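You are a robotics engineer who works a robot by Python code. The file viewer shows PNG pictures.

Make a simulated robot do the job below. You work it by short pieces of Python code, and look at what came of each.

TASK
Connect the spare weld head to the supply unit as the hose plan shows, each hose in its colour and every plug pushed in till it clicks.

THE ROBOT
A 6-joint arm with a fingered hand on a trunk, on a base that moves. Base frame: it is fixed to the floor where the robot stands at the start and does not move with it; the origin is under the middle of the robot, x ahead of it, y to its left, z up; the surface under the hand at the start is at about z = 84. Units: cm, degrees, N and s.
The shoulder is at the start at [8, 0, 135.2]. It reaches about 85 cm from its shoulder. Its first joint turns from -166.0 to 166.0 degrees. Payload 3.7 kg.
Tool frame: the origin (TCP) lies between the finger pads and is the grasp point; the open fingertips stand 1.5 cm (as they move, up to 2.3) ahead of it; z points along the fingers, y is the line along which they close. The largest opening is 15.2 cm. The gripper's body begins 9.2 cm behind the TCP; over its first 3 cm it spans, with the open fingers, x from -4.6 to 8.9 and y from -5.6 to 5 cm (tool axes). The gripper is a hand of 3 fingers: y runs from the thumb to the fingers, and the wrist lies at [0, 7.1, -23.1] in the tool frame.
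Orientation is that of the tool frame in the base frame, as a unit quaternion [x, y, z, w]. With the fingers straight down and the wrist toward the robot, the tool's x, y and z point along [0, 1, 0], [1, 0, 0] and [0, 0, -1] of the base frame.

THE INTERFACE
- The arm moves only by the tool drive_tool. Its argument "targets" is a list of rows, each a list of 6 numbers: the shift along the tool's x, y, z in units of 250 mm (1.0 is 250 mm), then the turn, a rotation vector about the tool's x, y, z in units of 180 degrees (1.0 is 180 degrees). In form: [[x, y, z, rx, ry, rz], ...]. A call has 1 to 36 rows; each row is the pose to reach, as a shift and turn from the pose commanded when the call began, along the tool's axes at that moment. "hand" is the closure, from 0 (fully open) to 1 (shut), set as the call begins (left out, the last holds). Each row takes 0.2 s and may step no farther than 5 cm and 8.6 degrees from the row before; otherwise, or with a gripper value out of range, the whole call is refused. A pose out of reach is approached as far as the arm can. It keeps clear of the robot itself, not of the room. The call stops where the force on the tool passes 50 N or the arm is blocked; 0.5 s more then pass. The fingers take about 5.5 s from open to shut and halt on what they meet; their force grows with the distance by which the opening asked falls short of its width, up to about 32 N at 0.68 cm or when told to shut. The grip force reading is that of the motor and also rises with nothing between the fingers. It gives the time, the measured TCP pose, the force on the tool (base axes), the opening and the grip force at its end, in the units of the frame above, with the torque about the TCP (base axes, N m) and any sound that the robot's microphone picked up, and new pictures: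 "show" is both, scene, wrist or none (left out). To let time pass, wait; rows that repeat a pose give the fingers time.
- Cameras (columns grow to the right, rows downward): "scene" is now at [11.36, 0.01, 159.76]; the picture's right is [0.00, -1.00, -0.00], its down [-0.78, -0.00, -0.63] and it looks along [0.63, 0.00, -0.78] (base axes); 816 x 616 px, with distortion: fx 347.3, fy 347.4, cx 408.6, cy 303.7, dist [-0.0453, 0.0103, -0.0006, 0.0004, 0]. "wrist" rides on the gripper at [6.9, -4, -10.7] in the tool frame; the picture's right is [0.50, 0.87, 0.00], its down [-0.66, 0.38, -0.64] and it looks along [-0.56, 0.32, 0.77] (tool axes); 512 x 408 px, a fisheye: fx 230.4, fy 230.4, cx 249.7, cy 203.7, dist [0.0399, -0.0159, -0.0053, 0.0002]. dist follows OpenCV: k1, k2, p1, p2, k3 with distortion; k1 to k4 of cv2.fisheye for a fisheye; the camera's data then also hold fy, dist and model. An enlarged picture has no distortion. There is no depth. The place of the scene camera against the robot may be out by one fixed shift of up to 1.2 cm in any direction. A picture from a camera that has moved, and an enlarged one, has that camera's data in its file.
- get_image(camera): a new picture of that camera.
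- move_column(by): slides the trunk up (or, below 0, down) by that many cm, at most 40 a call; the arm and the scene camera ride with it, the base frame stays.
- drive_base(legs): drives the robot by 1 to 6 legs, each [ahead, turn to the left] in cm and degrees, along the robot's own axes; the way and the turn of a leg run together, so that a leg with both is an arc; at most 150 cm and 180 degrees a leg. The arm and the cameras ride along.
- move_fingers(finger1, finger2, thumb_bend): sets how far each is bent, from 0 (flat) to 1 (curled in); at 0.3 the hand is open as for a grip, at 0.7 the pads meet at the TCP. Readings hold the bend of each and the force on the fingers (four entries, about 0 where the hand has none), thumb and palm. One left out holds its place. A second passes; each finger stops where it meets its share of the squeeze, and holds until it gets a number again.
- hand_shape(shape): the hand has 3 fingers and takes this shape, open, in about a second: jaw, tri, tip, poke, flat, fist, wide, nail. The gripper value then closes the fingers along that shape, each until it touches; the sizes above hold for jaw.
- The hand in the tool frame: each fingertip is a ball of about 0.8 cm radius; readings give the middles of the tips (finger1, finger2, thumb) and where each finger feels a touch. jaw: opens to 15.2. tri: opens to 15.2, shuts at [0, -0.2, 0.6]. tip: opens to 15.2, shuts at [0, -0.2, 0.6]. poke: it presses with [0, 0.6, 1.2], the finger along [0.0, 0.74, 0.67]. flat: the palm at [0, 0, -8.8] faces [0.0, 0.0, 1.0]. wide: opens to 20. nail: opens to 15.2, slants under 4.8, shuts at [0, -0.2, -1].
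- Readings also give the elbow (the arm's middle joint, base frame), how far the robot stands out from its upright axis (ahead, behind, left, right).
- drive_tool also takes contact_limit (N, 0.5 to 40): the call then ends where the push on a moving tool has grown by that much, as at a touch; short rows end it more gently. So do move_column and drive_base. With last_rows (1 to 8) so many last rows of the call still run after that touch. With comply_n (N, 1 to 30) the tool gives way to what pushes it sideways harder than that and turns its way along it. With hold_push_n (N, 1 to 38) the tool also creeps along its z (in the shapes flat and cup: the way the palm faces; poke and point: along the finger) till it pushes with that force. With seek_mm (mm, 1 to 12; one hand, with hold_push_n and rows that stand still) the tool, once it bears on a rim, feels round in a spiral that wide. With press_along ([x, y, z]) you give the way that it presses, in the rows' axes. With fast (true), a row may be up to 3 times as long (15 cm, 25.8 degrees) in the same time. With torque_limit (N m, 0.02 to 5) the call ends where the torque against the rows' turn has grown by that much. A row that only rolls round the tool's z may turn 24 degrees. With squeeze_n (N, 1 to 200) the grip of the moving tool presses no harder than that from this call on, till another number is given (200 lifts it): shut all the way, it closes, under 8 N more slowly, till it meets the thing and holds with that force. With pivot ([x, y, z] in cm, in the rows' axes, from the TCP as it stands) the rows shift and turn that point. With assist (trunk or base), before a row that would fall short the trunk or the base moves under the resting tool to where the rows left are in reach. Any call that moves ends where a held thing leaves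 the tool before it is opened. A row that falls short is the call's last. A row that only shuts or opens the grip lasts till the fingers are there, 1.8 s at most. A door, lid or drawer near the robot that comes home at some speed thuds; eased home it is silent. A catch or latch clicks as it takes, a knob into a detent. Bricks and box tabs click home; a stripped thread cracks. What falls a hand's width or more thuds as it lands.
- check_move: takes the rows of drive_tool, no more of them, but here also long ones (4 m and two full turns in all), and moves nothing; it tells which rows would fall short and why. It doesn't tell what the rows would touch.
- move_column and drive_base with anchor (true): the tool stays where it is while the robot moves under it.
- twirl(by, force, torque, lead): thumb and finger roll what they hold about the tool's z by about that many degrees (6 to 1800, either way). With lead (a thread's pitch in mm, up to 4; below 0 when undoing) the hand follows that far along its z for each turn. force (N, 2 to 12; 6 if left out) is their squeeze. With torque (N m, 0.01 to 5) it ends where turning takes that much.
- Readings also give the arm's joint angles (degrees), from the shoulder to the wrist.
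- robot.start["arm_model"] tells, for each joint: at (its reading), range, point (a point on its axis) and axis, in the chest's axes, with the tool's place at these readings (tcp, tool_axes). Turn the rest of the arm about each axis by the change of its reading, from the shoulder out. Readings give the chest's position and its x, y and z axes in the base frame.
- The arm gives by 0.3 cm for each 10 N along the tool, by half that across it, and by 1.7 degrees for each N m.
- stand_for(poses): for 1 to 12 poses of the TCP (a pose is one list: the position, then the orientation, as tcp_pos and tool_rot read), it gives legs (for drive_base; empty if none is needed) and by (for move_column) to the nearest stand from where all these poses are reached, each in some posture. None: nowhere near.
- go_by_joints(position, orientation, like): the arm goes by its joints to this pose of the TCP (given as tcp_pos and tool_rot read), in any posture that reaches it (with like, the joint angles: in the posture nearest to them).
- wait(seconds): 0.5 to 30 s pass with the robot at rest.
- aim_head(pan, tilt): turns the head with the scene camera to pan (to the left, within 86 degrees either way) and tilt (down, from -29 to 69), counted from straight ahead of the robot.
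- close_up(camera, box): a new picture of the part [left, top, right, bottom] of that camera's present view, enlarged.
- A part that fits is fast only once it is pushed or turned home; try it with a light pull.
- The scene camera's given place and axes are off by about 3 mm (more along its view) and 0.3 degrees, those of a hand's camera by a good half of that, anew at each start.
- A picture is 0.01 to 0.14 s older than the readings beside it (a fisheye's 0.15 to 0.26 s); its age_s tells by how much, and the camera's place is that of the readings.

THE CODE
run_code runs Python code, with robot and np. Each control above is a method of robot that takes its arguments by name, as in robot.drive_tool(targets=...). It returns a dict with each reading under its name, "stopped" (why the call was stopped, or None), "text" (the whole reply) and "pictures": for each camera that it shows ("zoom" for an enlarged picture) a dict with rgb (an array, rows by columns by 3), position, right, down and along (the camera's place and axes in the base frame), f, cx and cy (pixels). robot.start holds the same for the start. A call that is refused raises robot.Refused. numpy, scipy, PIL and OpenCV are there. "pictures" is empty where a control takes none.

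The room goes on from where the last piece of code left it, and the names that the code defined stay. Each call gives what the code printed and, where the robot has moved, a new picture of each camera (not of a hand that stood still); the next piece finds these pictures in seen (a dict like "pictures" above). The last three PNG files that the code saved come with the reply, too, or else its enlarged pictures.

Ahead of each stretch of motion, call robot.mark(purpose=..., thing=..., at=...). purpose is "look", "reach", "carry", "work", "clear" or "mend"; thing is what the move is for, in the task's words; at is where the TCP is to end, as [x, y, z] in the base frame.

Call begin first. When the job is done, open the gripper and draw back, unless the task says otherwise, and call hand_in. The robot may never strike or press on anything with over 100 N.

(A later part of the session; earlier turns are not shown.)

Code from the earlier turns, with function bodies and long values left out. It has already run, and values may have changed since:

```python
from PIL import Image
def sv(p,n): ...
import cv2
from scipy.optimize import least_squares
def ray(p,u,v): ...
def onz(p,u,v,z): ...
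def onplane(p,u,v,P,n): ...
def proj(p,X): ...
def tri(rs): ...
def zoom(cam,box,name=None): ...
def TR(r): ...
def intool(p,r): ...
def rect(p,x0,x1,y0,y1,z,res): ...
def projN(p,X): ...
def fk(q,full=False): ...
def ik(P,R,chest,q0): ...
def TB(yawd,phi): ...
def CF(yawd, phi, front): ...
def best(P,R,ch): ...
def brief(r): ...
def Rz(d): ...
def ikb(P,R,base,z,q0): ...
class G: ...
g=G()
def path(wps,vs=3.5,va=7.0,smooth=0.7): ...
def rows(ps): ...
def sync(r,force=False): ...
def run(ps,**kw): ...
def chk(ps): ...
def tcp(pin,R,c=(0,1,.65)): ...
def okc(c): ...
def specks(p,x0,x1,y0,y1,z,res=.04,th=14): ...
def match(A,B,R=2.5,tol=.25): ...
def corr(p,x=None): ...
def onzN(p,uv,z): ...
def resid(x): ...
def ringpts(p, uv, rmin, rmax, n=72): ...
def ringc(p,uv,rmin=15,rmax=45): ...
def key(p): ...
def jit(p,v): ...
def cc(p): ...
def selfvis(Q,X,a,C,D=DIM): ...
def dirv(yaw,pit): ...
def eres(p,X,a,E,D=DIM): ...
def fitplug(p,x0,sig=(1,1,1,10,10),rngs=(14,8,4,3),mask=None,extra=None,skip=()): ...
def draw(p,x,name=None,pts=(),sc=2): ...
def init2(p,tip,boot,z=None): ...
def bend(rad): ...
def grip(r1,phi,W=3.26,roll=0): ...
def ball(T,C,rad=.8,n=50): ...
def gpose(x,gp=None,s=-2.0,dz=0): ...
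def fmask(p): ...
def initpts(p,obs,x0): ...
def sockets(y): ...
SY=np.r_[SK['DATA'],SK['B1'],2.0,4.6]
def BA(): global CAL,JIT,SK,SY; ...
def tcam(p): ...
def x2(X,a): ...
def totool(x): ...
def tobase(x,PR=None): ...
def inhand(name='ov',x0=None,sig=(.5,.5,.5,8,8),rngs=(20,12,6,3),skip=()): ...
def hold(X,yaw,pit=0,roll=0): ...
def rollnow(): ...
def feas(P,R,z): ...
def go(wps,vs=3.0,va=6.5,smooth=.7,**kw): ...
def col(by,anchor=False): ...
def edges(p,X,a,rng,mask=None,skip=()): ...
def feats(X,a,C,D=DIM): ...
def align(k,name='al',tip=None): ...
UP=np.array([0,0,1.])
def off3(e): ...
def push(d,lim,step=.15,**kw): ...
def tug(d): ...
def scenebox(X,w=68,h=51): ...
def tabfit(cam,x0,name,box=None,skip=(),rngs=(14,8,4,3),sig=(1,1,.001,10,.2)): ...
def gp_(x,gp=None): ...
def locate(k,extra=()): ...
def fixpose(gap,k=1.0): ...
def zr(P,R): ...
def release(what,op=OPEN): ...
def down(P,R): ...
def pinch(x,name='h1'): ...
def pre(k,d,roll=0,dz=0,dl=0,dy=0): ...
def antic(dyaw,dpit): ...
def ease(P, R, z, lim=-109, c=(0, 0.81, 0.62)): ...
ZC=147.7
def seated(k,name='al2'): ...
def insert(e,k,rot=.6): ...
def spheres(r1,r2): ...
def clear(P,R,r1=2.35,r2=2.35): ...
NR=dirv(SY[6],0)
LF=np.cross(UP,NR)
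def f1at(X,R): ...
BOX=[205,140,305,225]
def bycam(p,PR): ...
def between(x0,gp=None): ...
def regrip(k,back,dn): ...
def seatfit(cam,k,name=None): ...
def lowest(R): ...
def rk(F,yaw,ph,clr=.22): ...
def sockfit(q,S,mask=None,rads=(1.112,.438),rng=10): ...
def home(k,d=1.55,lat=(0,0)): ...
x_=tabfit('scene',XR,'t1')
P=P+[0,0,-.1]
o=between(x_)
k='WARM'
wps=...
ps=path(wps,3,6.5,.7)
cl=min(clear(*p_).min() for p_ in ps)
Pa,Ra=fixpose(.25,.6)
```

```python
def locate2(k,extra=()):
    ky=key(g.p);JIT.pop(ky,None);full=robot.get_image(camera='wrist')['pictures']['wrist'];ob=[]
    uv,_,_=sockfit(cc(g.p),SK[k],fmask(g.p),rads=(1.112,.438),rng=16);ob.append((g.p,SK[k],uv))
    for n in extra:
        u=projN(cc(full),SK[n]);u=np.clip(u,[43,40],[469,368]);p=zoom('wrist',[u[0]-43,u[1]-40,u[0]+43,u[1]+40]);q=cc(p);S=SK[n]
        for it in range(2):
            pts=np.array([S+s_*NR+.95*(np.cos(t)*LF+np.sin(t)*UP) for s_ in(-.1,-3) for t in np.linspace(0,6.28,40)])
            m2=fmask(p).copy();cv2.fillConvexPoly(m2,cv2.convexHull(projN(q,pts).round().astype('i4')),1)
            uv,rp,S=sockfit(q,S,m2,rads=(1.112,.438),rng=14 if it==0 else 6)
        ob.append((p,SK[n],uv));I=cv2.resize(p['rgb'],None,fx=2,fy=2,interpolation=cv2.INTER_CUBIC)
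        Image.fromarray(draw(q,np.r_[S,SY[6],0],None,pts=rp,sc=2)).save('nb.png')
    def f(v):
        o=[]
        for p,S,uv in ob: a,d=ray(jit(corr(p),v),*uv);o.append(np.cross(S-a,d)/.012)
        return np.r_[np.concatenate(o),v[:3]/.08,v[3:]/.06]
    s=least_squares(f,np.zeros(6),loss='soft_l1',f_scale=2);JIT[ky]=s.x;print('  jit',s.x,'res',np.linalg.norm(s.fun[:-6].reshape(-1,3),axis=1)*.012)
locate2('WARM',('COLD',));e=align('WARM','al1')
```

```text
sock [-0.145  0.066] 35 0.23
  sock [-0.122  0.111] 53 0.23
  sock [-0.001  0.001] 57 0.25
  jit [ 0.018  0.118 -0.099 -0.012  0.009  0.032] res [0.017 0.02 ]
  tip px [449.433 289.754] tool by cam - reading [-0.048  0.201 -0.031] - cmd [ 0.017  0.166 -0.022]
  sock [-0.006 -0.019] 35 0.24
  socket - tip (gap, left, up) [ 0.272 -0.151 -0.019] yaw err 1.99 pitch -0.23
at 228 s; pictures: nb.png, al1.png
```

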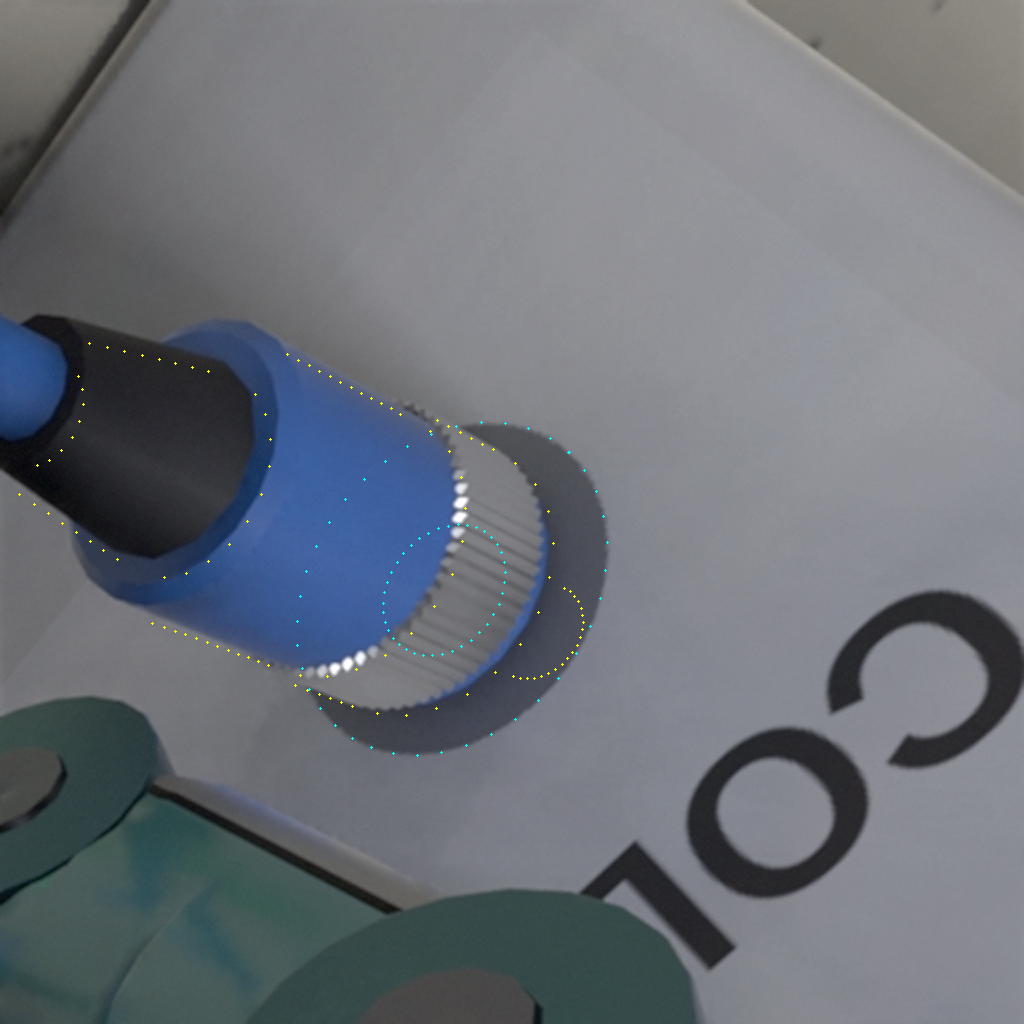

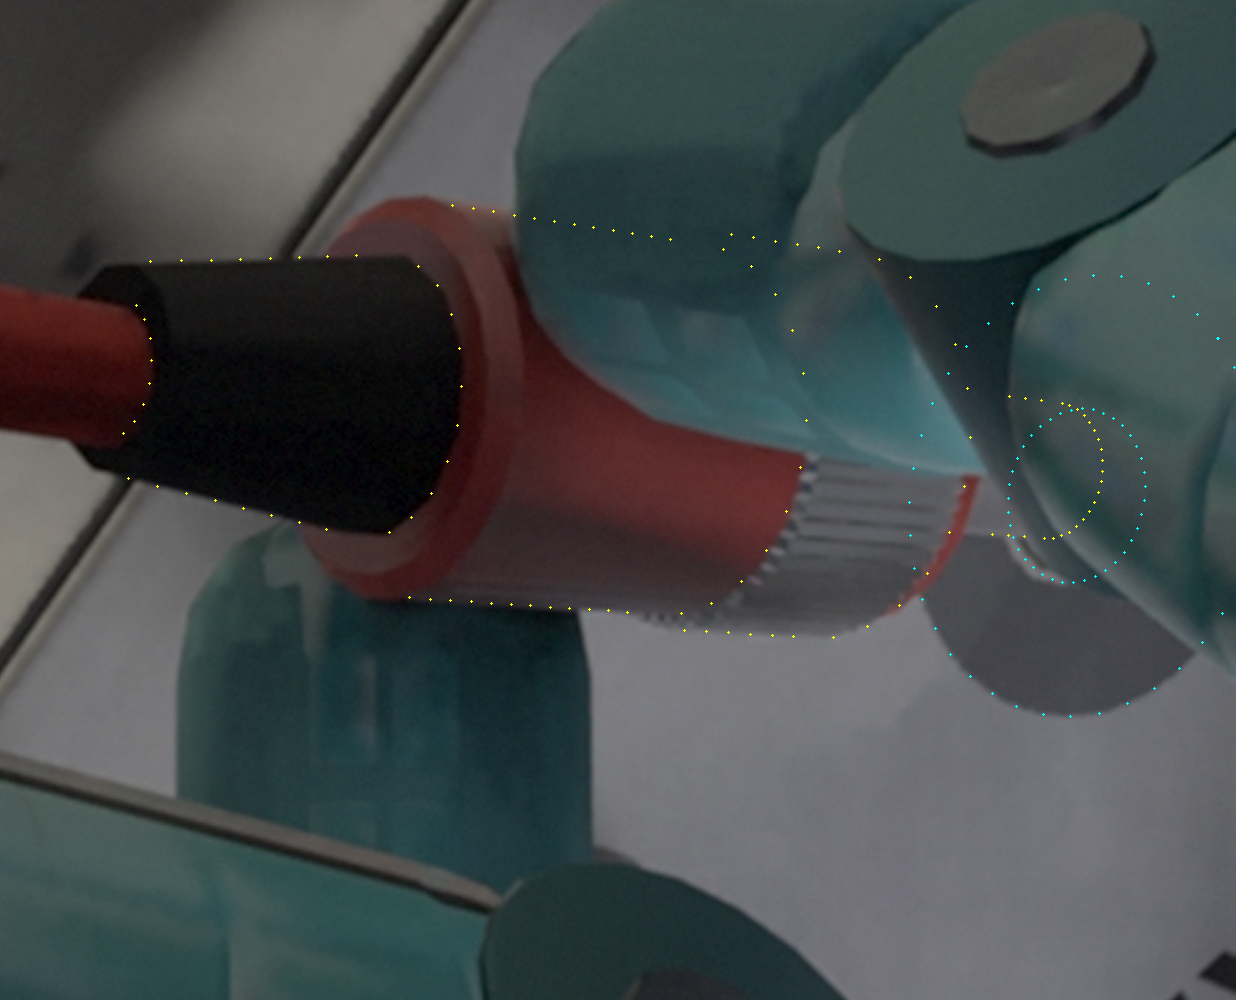

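```python
insert([.27,-.12,.005],'WARM',rot=.2)
```

```text
t 230.2 stop None P [79.78, -9.36, 90.81] q [0.678, 0.699, 0.155, 0.166] F [-4.7, 1.1, 0.6] T [-0.02, 0.02, -0.01]
  bend [0.65, 0.64, 1.0] ff [11.9, 11.2, 0.0, 0.0, 0.0, 0.0] tips [[1.28, 0.79, 0.91], [-1.35, 0.83, 0.92], [-0.05, 2.87, -4.01]] gap 3.95 gf 11.5
  J [-12.2, 26.5, 0.0, 62.3, -4.6, -101.9, -14.2] chest [25.19, 4.01, 147.48]
  * touch [[0.79, 0.79, 0.88], [-0.84, 0.82, 0.91], None]
  * joints allow a turn about the tool's z of [180.0, -150.0]
  meas-cmd [-0.357  0.017  0.017] 0.49
  depth 0.38
  plug [ 0.03   2.603  2.14  86.3   27.432] n 54 med 0.47 sd [0.017 0.016 0.015 0.489 0.378]
   tips [-2.101 -2.212] mid [-2.156  0.051  0.261] touch [array([-2.143,  0.876,  0.308]), array([-2.196, -0.753,  0.246])]
   base [83.06  -9.264 90.04   4.711 -1.322]
  tip px [448.557 282.428] tool by cam - reading [ 0.064  0.114 -0.038] - cmd [-0.294  0.13  -0.02 ]
  sock [ 0.035 -0.043] 30 0.13
  socket - tip (gap, left, up) [-0.449 -0.03   0.041] yaw err 2.78 pitch -1.34
  pin depth by picture 0.4
t 232.3 stop None P [80.9, -9.17, 90.74] q [0.679, 0.7, 0.153, 0.163] F [-13.1, 1.9, -0.2] T [0.0, 0.07, 0.01]
  bend [0.66, 0.65, 0.99] ff [15.5, 13.8, 0.0, 0.0, 0.1, 0.1] tips [[1.26, 0.8, 0.88], [-1.35, 0.83, 0.92], [-0.02, 2.98, -4.02]] gap 3.95 gf 14.5
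  J [-12.6, 29.6, 0.0, 56.7, -4.5, -100.0, -13.7] chest [25.05, 4.06, 147.4]
  * touch [[0.78, 0.82, 0.85], [-0.85, 0.78, 0.91], None]
  * joints allow a turn about the tool's z of [180.0, -150.0]
  * heard snap
  meas-cmd [-0.836  0.152 -0.053] 0.93
  went 1.6 of 1.6
t 233.9 stop None P [80.69, -9.34, 90.64] q [0.677, 0.699, 0.158, 0.168] F [3.7, 1.8, -0.6] T [0.03, 0.0, 0.03]
  bend [0.65, 0.64, 1.0] ff [9.4, 8.1, 0.1, 0.0, 0.0, 0.1] tips [[1.45, 0.77, 0.93], [-1.35, 0.83, 0.92], [0.0, 2.87, -3.95]] gap 3.99 gf 8.8
  J [-12.4, 27.4, 0.0, 60.8, -4.4, -100.9, -14.1] chest [25.51, 4.09, 147.57]
  * mean force [3.57, 1.5, -1.28]
  * touch [[0.79, 0.82, 0.92], [-0.88, 0.74, 0.89], None]
  * joints allow a turn about the tool's z of [180.0, -150.0]
  meas-cmd [ 0.354  0.03  -0.153] 0.17
  plug [ 0.042  2.62   2.071 88.613 27.142] n 58 med 0.48 sd [0.015 0.017 0.015 0.429 0.41 ]
   tips [-2.136 -2.148] mid [-2.142  0.052  0.19 ] touch [array([-2.11 ,  0.792,  0.212]), array([-2.231, -0.876,  0.184])]
   base [83.959 -9.224 89.963  2.772 -0.534]
  tip px [449.015 287.491] tool by cam - reading [-0.014  0.182  0.184] - cmd [0.341 0.212 0.031]
  sock [0.055 0.023] 28 0.14
  socket - tip (gap, left, up) [-1.276 -0.046 -0.058] yaw err 0.85 pitch -0.53
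  pin depth by picture 1.32
at 234 s; pictures: scene, wrist, al2.png
```

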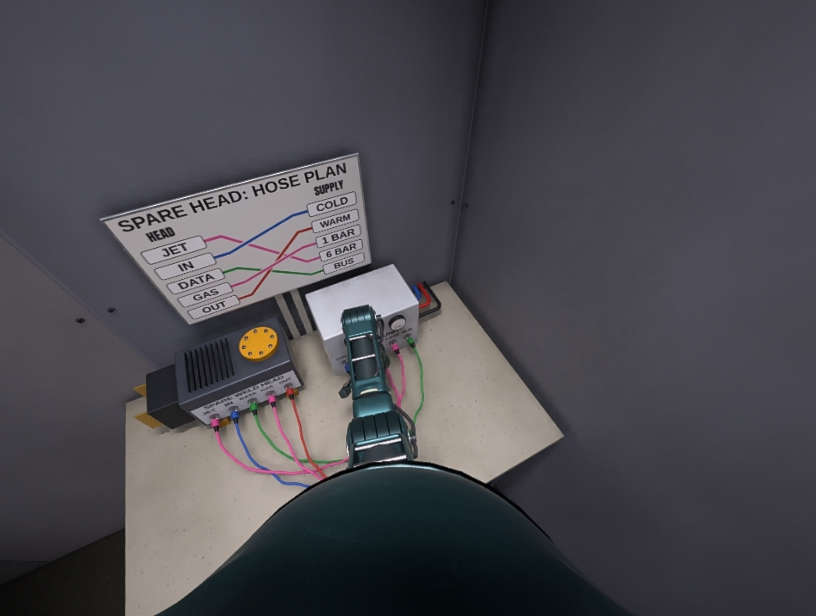

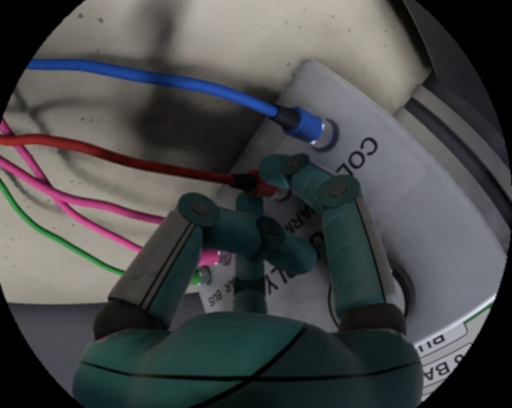

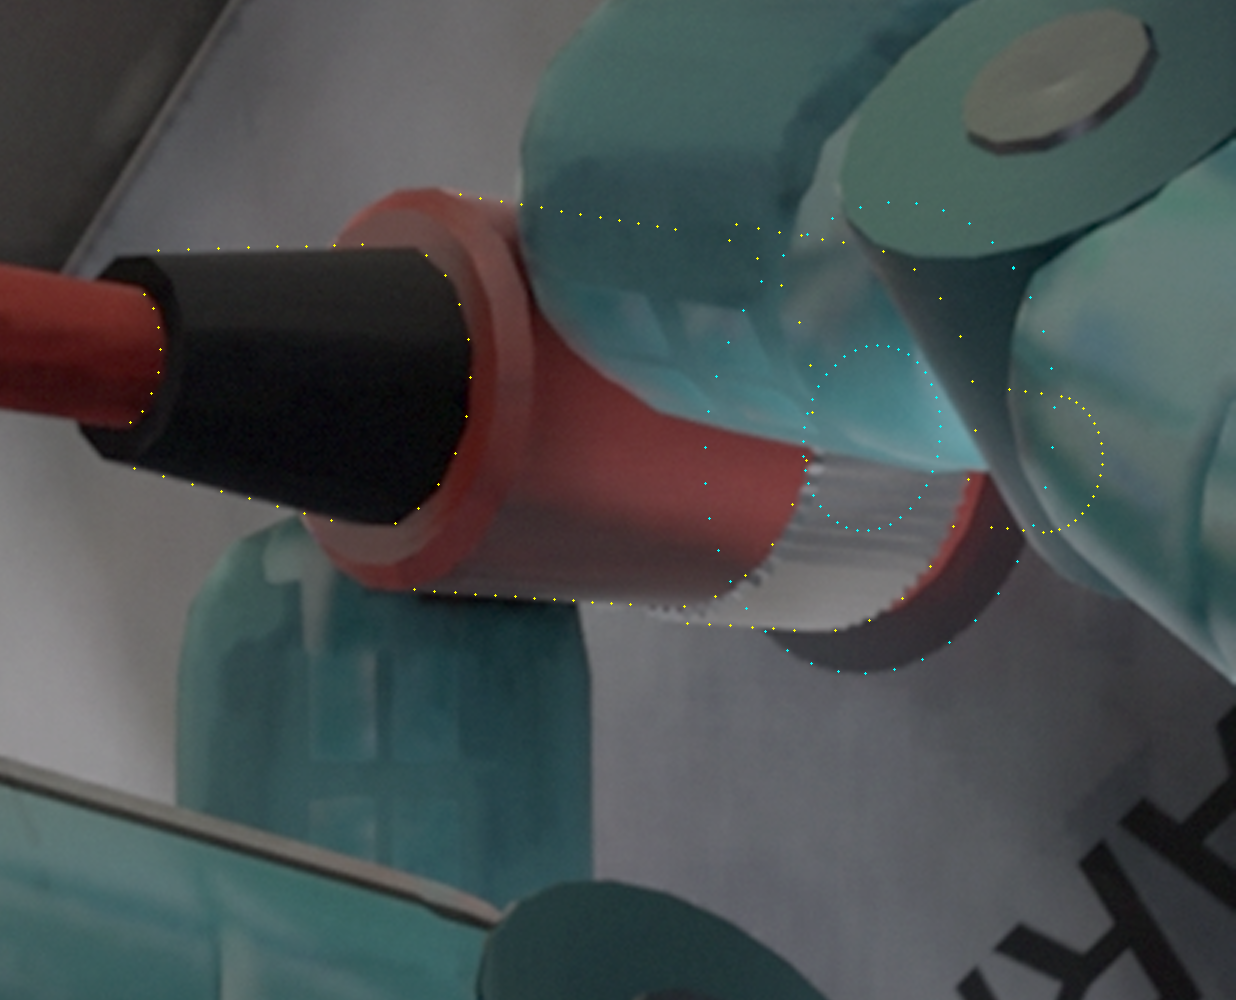

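```python
I=seatfit('wrist','COLD','s1')
for k_ in ('BUS','B6','OUT','GAS','DATA','IN','JET'):
    I=seatfit('scene',k_,'s2' if k_=='BUS' else None)
```

```text
plug [83.867 -4.481 89.984  2.391  2.236] n 92 med 0.26 sd [0.004 0.007 0.011 0.133 0.187]
  sock [0.057 0.006] 60 0.01
  plug [83.752 -4.478 90.046  1.969  1.379] n 91 med 0.25 sd [0.018 0.003 0.005 0.097 0.262]
COLD gap to panel 0.115 yaw 0.0 pitch 1.4
  plug [ 84.489 -22.826  90.135   1.319  -0.045] n 91 med 0.26 sd [0.004 0.015 0.027 0.285 0.441]
  sock [0.055 0.026] 62 0.1
  plug [ 84.522 -22.831  90.081   1.519  -0.014] n 91 med 0.23 sd [0.019 0.003 0.006 0.167 0.481]
BUS gap to panel -0.033 yaw -0.4 pitch -0.0
  plug [ 84.333 -18.231  90.119   1.013  -0.575] n 91 med 0.21 sd [0.004 0.011 0.026 0.224 0.426]
  sock [0.049 0.025] 62 0.13
  plug [ 84.355 -18.241  90.085   0.987  -0.523] n 91 med 0.24 sd [0.019 0.003 0.006 0.139 0.475]
B6 gap to panel -0.022 yaw -1.0 pitch -0.5
  plug [83.349 11.076 90.143  1.749 -0.242] n 92 med 0.21 sd [0.004 0.01  0.023 0.198 0.389]
  sock [0.047 0.024] 62 0.1
  plug [83.383 11.077 90.086  1.622 -0.186] n 92 med 0.23 sd [0.017 0.003 0.006 0.096 0.442]
OUT gap to panel -0.034 yaw -0.3 pitch -0.2
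  plug [83.194 15.653 90.134  1.735 -0.065] n 92 med 0.26 sd [0.004 0.009 0.023 0.177 0.396]
  sock [0.047 0.019] 61 0.05
  plug [83.227 15.665 90.079  1.745 -0.028] n 92 med 0.25 sd [0.017 0.003 0.006 0.111 0.442]
GAS gap to panel -0.033 yaw -0.2 pitch -0.0
  plug [83.039 20.228 90.15   1.998 -0.172] n 92 med 0.24 sd [0.004 0.01  0.024 0.201 0.401]
  sock [0.037 0.021] 62 0.17
  plug [83.085 20.244 90.08   1.908  0.028] n 92 med 0.25 sd [0.017 0.003 0.006 0.132 0.443]
DATA gap to panel -0.046 yaw -0.0 pitch 0.0
  plug [82.883 24.826 90.14   2.026  0.081] n 92 med 0.27 sd [0.004 0.011 0.023 0.215 0.394]
  sock [0.043 0.018] 61 0.08
  plug [82.924 24.84  90.075  1.868  0.205] n 93 med 0.25 sd [0.016 0.003 0.006 0.152 0.432]
IN gap to panel -0.041 yaw -0.1 pitch 0.2
  plug [82.728 29.399 90.147  2.065  0.087] n 92 med 0.28 sd [0.004 0.01  0.023 0.206 0.389]
  sock [0.04  0.014] 61 0.05
  plug [82.773 29.425 90.073  2.002  0.161] n 92 med 0.29 sd [0.017 0.004 0.006 0.176 0.434]
JET gap to panel -0.045 yaw 0.1 pitch 0.2
at 234 s; pictures: s1.png, s2.png
```

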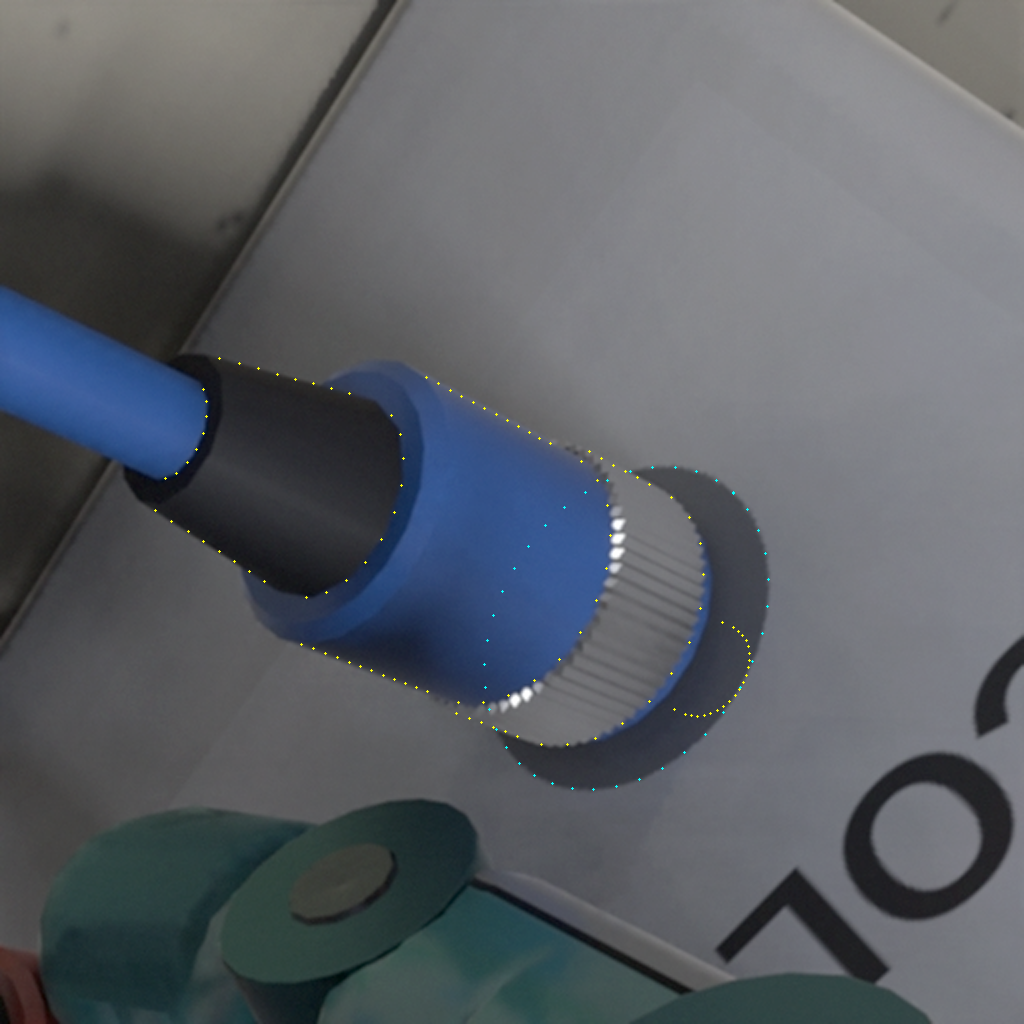

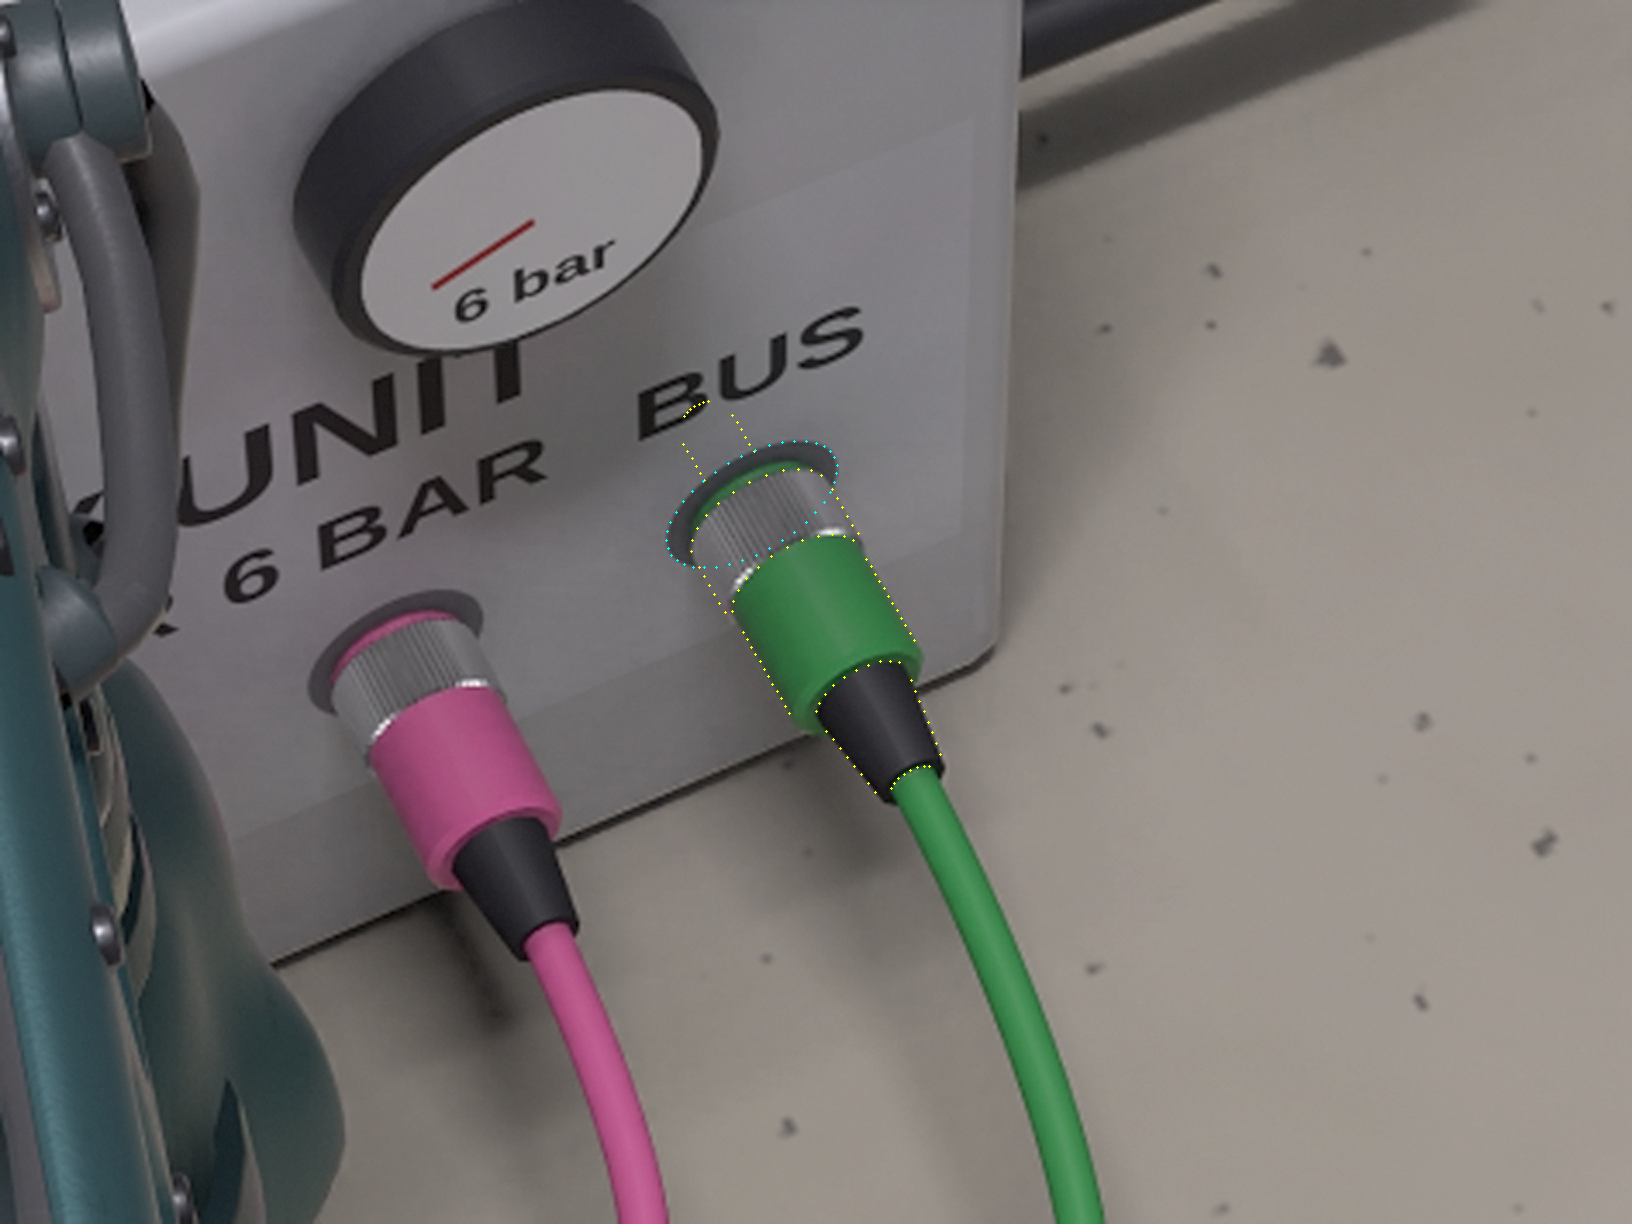

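```python
hW=g.h.copy();g.h=np.array([-.05,2.55,1.98,90,29.]);k='COLD'
P,R=hold(SK[k]-.1*NR-np.array([.03,.06,-.02]),SY[6],0,-2)
print('rel to now',(P-g.P)@np.c_[NR,LF,UP])
wps=[(g.P+[-.3,0,2.7],g.R,1.2),(P+[-.4,0,2.7],R,2.5),(P+[-.1,0,1.2],R,.9),(P,R,.5)]
ps=path(wps,3,6.5,.5)
def plugclear(P_,R_):
    o=[]
    for t in ([2.0,1.2,.65],[-2.0,1.2,.65]):
        c=P_+R_@np.array(t)
        o+= [np.hypot((c-SK[n])@LF,(c-SK[n])[2])-.8-.83 for n in ('COLD','WARM','B1')]
    return round(min(o),2)
pc=[plugclear(*p_) for p_ in ps];cl=min(clear(*p_).min() for p_ in ps);c=robot.check_move(targets=rows(ps));print(len(ps),pc,cl,c['text'])
assert min(pc)>.1 and cl>.3 and okc(c)
release('red plug in WARM')
robot.mark(purpose='mend',thing='blue plug in COLD, 1 mm proud',at=P.tolist())
r=run(ps,contact_limit=6)
p=zoom('wrist',BOX);q=tcam(p);hh=fitplug(q,g.h,sig=(.5,.5,.5,2,2),mask=fmask(q),rngs=(22,14,8,4,3),skip=('tip','pin'));draw(q,hh,'h1');print(hh-g.h)
```

```text
rel to now [ 0.373  4.724 -0.225]
11 [np.float64(0.5), np.float64(0.96), np.float64(1.82), np.float64(1.8), np.float64(1.62), np.float64(1.69), np.float64(1.21), np.float64(0.82), np.float64(0.58), np.float64(0.47), np.float64(0.43)] 0.8 every row is in reach
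fingertips at the last pose, as now bent (base frame): [[81.6, -3.2, 90.1], [81.7, -6.0, 90.2], [81.1, -4.4, 95.5]]
t 235.1 stop None P [80.31, -9.37, 90.77] q [0.678, 0.699, 0.156, 0.167] F [-0.2, 0.5, 0.7] T [0.03, -0.01, -0.03]
  bend [0.62, 0.62, 0.99] ff [0.0, 0.1, 0.0, 0.0, 0.0, 0.0] tips [[2.0, 1.2, 0.62], [-1.97, 1.18, 0.57], [0.0, 3.03, -3.99]] gap 3.85 gf 0.0
  J [-12.3, 27.2, 0.0, 61.1, -4.5, -101.2, -14.1] chest [25.27, 3.95, 147.59]
  * mean force [1.09, 0.44, -0.34]
  meas-cmd [-0.026 -0.    -0.023] 0.34
t 239.3 stop None P [80.61, -4.53, 90.52] q [0.671, 0.698, 0.167, 0.188] F [-0.2, -0.1, -0.1] T [0.0, -0.01, 0.02]
  bend [0.62, 0.62, 0.99] ff [0.0, 0.1, 0.0, 0.1, 0.1, 0.1] tips [[2.0, 1.2, 0.62], [-1.97, 1.18, 0.57], [0.0, 3.03, -3.99]] gap 3.85 gf 0.1
  J [-18.6, 23.9, 0.0, 65.9, -3.6, -100.4, -8.0] chest [25.32, 3.96, 147.59]
  * joints allow a turn about the tool's z of [180.0, -150.0]
  meas-cmd [ 0.061  0.106 -0.048] 0.32
  plug [-0.111  2.502  2.172 89.979 27.008] n 80 med 0.26 sd [0.019 0.022 0.031 0.278 0.292]
[-0.061 -0.048  0.192 -0.021 -1.992]
at 239 s; pictures: scene, wrist, h1.png
```

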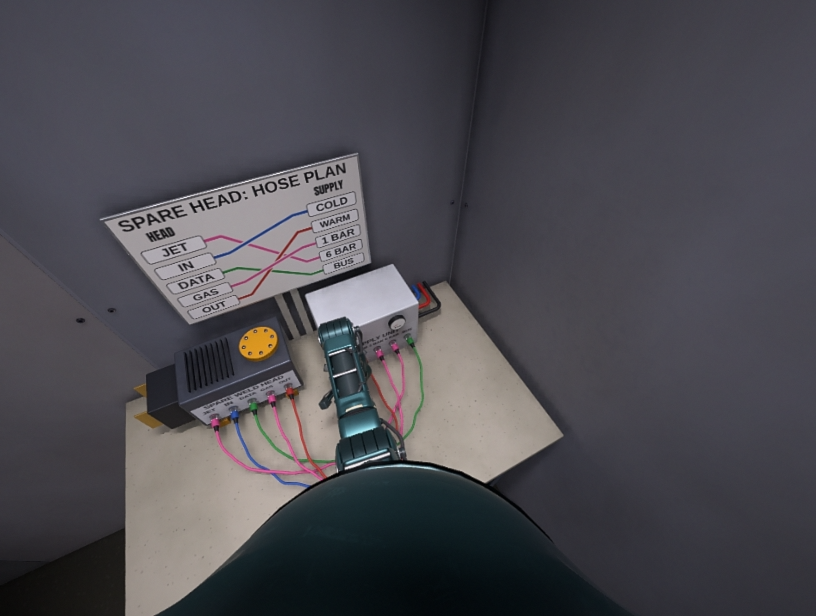

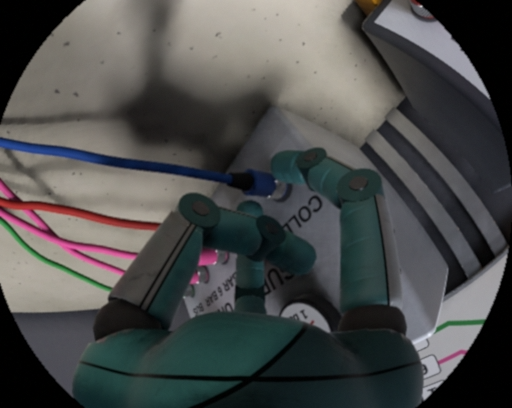

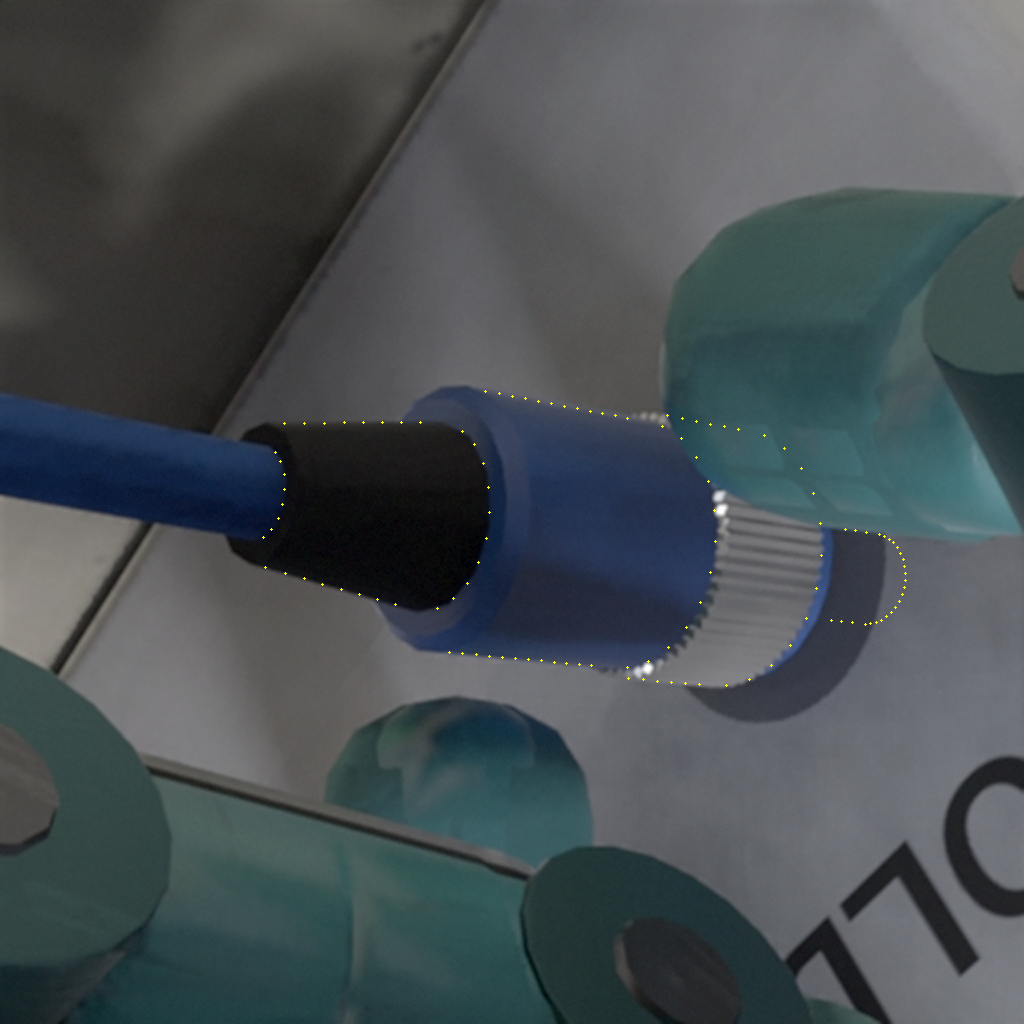

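```python
seatfit('scene','B1','s2')
r=run([(g.P+[0,0,-.2],g.R)])
r=robot.move_fingers(finger1=.72,finger2=.72);brief(r);sync(r)
g.h=np.array([-.05,2.55,1.92,90,27.]);d,e=seated('COLD')
```

```text
plug [ 84.178 -13.653  90.143   0.894  -0.886] n 90 med 0.06 sd [0.004 0.011 0.025 0.217 0.415]
  sock [0.044 0.048] 61 0.1
  plug [ 84.196 -13.656  90.112   0.921  -0.9  ] n 90 med 0.1 sd [0.018 0.003 0.006 0.116 0.465]
B1 gap to panel -0.018 yaw -1.0 pitch -0.9
t 239.9 stop None P [80.52, -4.59, 90.42] q [0.671, 0.698, 0.166, 0.187] F [0.5, -0.9, -0.5] T [0.01, -0.03, 0.0]
  bend [0.62, 0.62, 1.0] ff [0.0, 0.0, 0.1, 0.1, 0.1, 0.0] tips [[2.0, 1.2, 0.62], [-1.97, 1.18, 0.57], [0.0, 3.03, -3.99]] gap 3.83 gf 0.0
  J [-18.6, 23.9, 0.0, 65.4, -3.6, -100.0, -8.0] chest [25.31, 3.96, 147.59]
  * joints allow a turn about the tool's z of [180.0, -150.0]
  meas-cmd [-0.029  0.046  0.052] 0.34
t 240.9 stop None P [80.55, -4.6, 90.59] q [0.67, 0.698, 0.166, 0.188] F [-0.6, -0.4, 3.4] T [-0.01, -0.07, -0.02]
  bend [0.65, 0.65, 1.0] ff [10.1, 10.2, 0.0, 0.0, 0.1, 0.0] tips [[1.31, 0.79, 0.87], [-1.39, 0.73, 0.87], [0.03, 2.89, -4.02]] gap 3.95 gf 9.8
  J [-18.6, 23.8, 0.0, 65.8, -3.6, -100.3, -8.0] chest [25.22, 3.96, 147.6]
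  * mean force [-0.43, -0.16, 2.17]
  * touch [[0.79, 0.65, 1.07], [-0.89, 0.65, 1.2], None]
  meas-cmd [0.001 0.036 0.222] 0.35
  plug [-0.09   2.527  2.124 90.054 25.59 ] n 49 med 0.25 sd [0.012 0.012 0.014 0.326 0.282]
   tips [-2.109 -2.161] mid [-2.135  0.048  0.368] touch [array([-2.149,  0.878,  0.14 ]), array([-2.091, -0.802,  0.023])]
   base [83.792 -4.616 89.96   1.839  3.391]
  tip px [438.077 292.052] tool by cam - reading [-0.01   0.064 -0.068] - cmd [-0.009  0.1    0.154]
  sock [-0.022 -0.119] 28 0.11
  socket - tip (gap, left, up) [-1.263 -0.001 -0.039] yaw err -0.13 pitch 3.49
  pin depth by picture 1.26
at 241 s; pictures: scene, wrist, s2.png, al2.png
```

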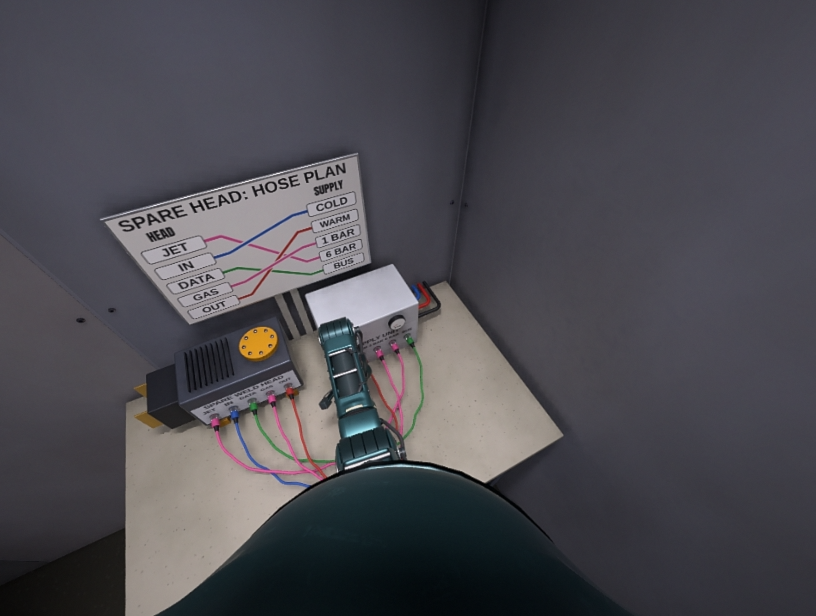

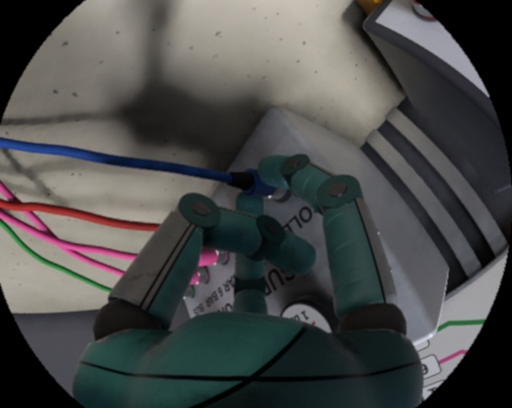

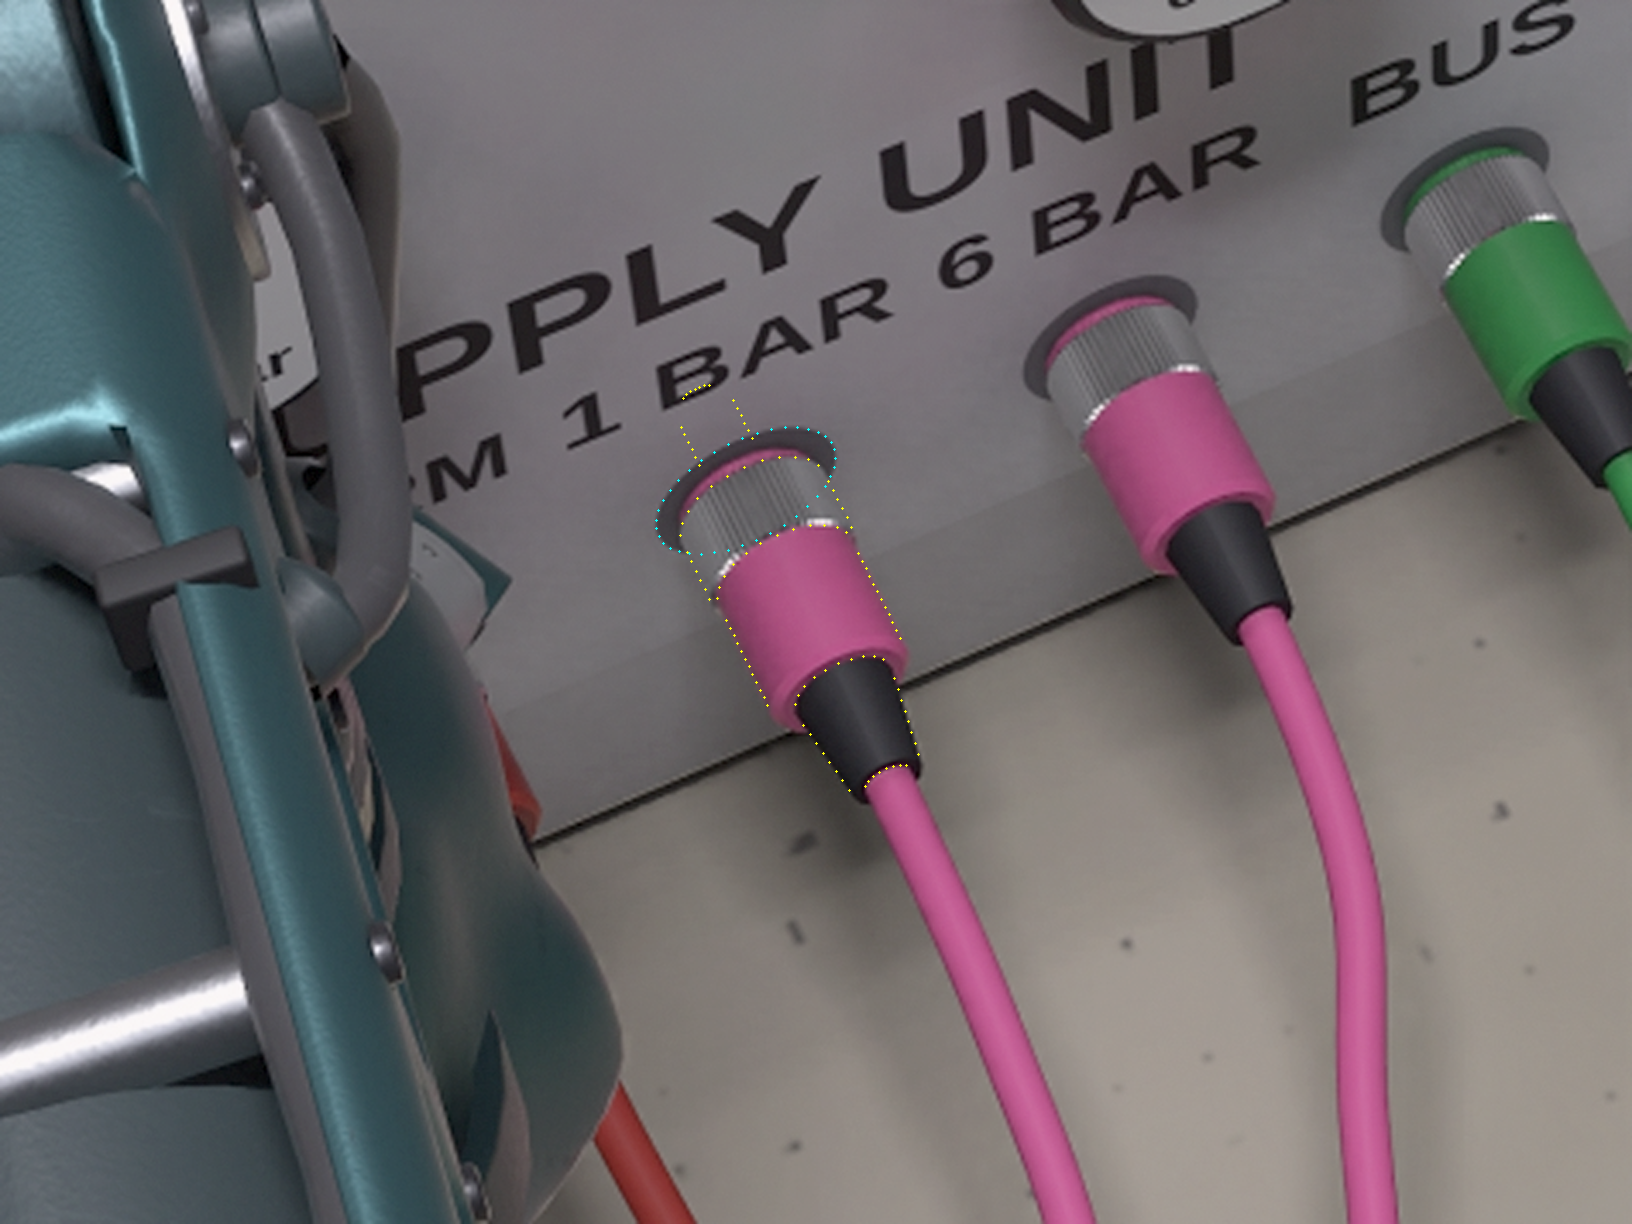

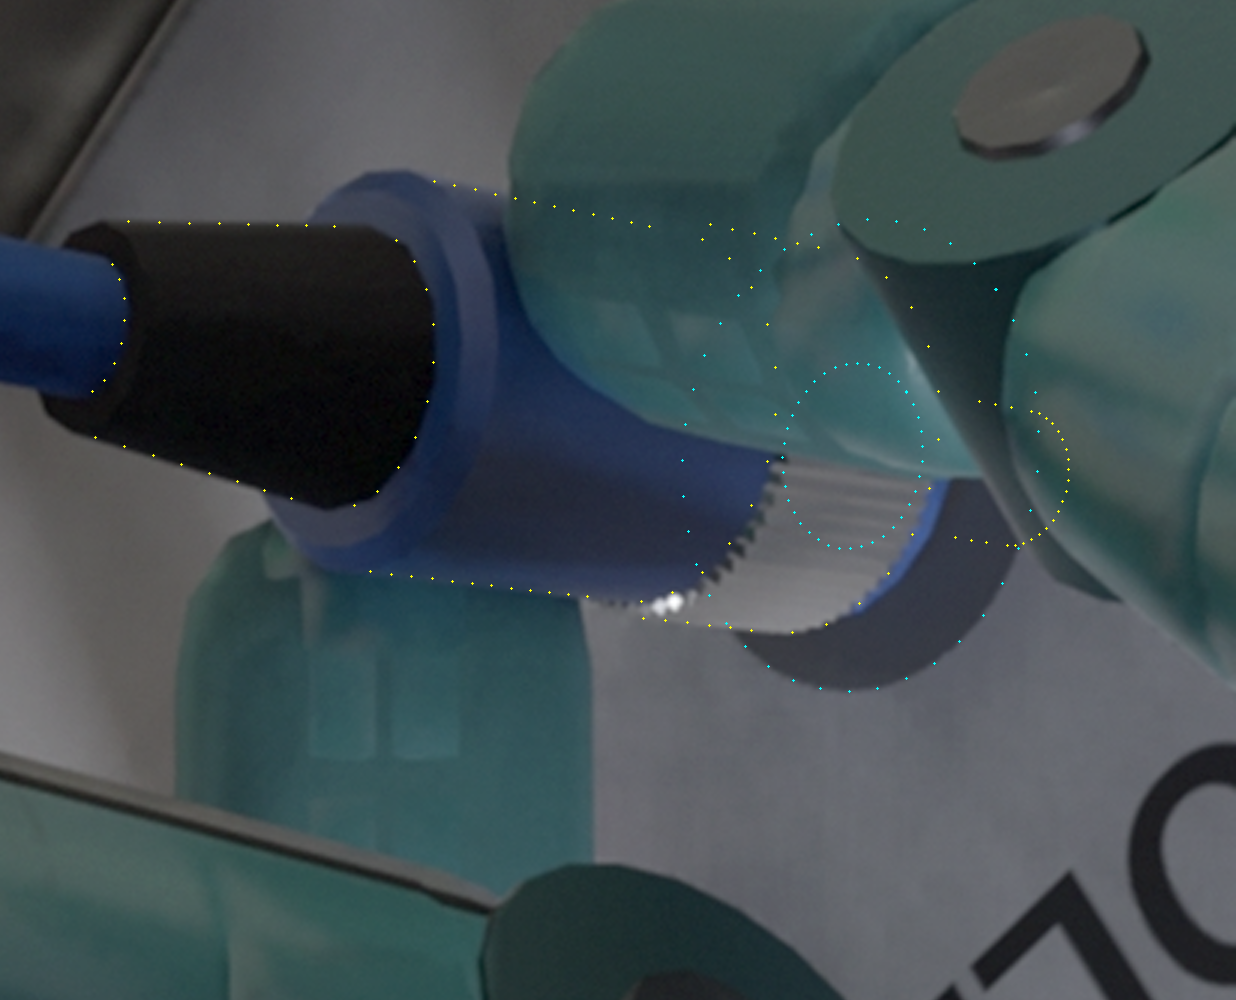

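```python
robot.mark(purpose='mend',thing='press the blue plug home in COLD',at=[float(v) for v in g.P+.3*NR+.2*UP])
r=push(1.25*NR+.22*UP,20,step=.22);d,e=seated('COLD','al1')
```

```text
t 242.4 stop None P [80.64, -4.54, 90.53] q [0.673, 0.699, 0.162, 0.183] F [-13.9, -1.7, 2.9] T [-0.05, 0.05, -0.01]
  bend [0.66, 0.65, 1.0] ff [14.1, 14.5, 0.1, 0.0, 0.0, 0.1] tips [[1.29, 0.68, 0.85], [-1.39, 0.73, 0.87], [0.03, 2.89, -4.02]] gap 3.96 gf 14.4
  J [-18.8, 25.6, 0.0, 62.9, -3.7, -100.1, -7.8] chest [25.02, 3.92, 147.55]
  * touch [[0.76, 0.65, 0.99], [-0.88, 0.71, 1.05], None]
  * joints allow a turn about the tool's z of [170.0, -150.0]
  meas-cmd [-1.158  0.054 -0.058] 0.89
  went 1.27 of 1.27
  plug [-0.085  2.422  2.052 89.577 24.492] n 47 med 0.24 sd [0.013 0.014 0.014 0.372 0.337]
   tips [-2.074 -2.038] mid [-2.056  0.048  0.373] touch [array([-2.047,  0.858,  0.234]), array([-1.978, -0.782,  0.2  ])]
   base [83.746 -4.562 89.87   2.153  3.689]
  tip px [434.363 292.771] tool by cam - reading [ 0.22  -0.065  0.091] - cmd [-0.938 -0.011  0.033]
  sock [0.021 0.04 ] 29 0.04
  socket - tip (gap, left, up) [-1.443  0.111  0.057] yaw err 0.24 pitch 3.62
  pin depth by picture 1.25
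at 242 s; pictures: scene, wrist, al1.png
```

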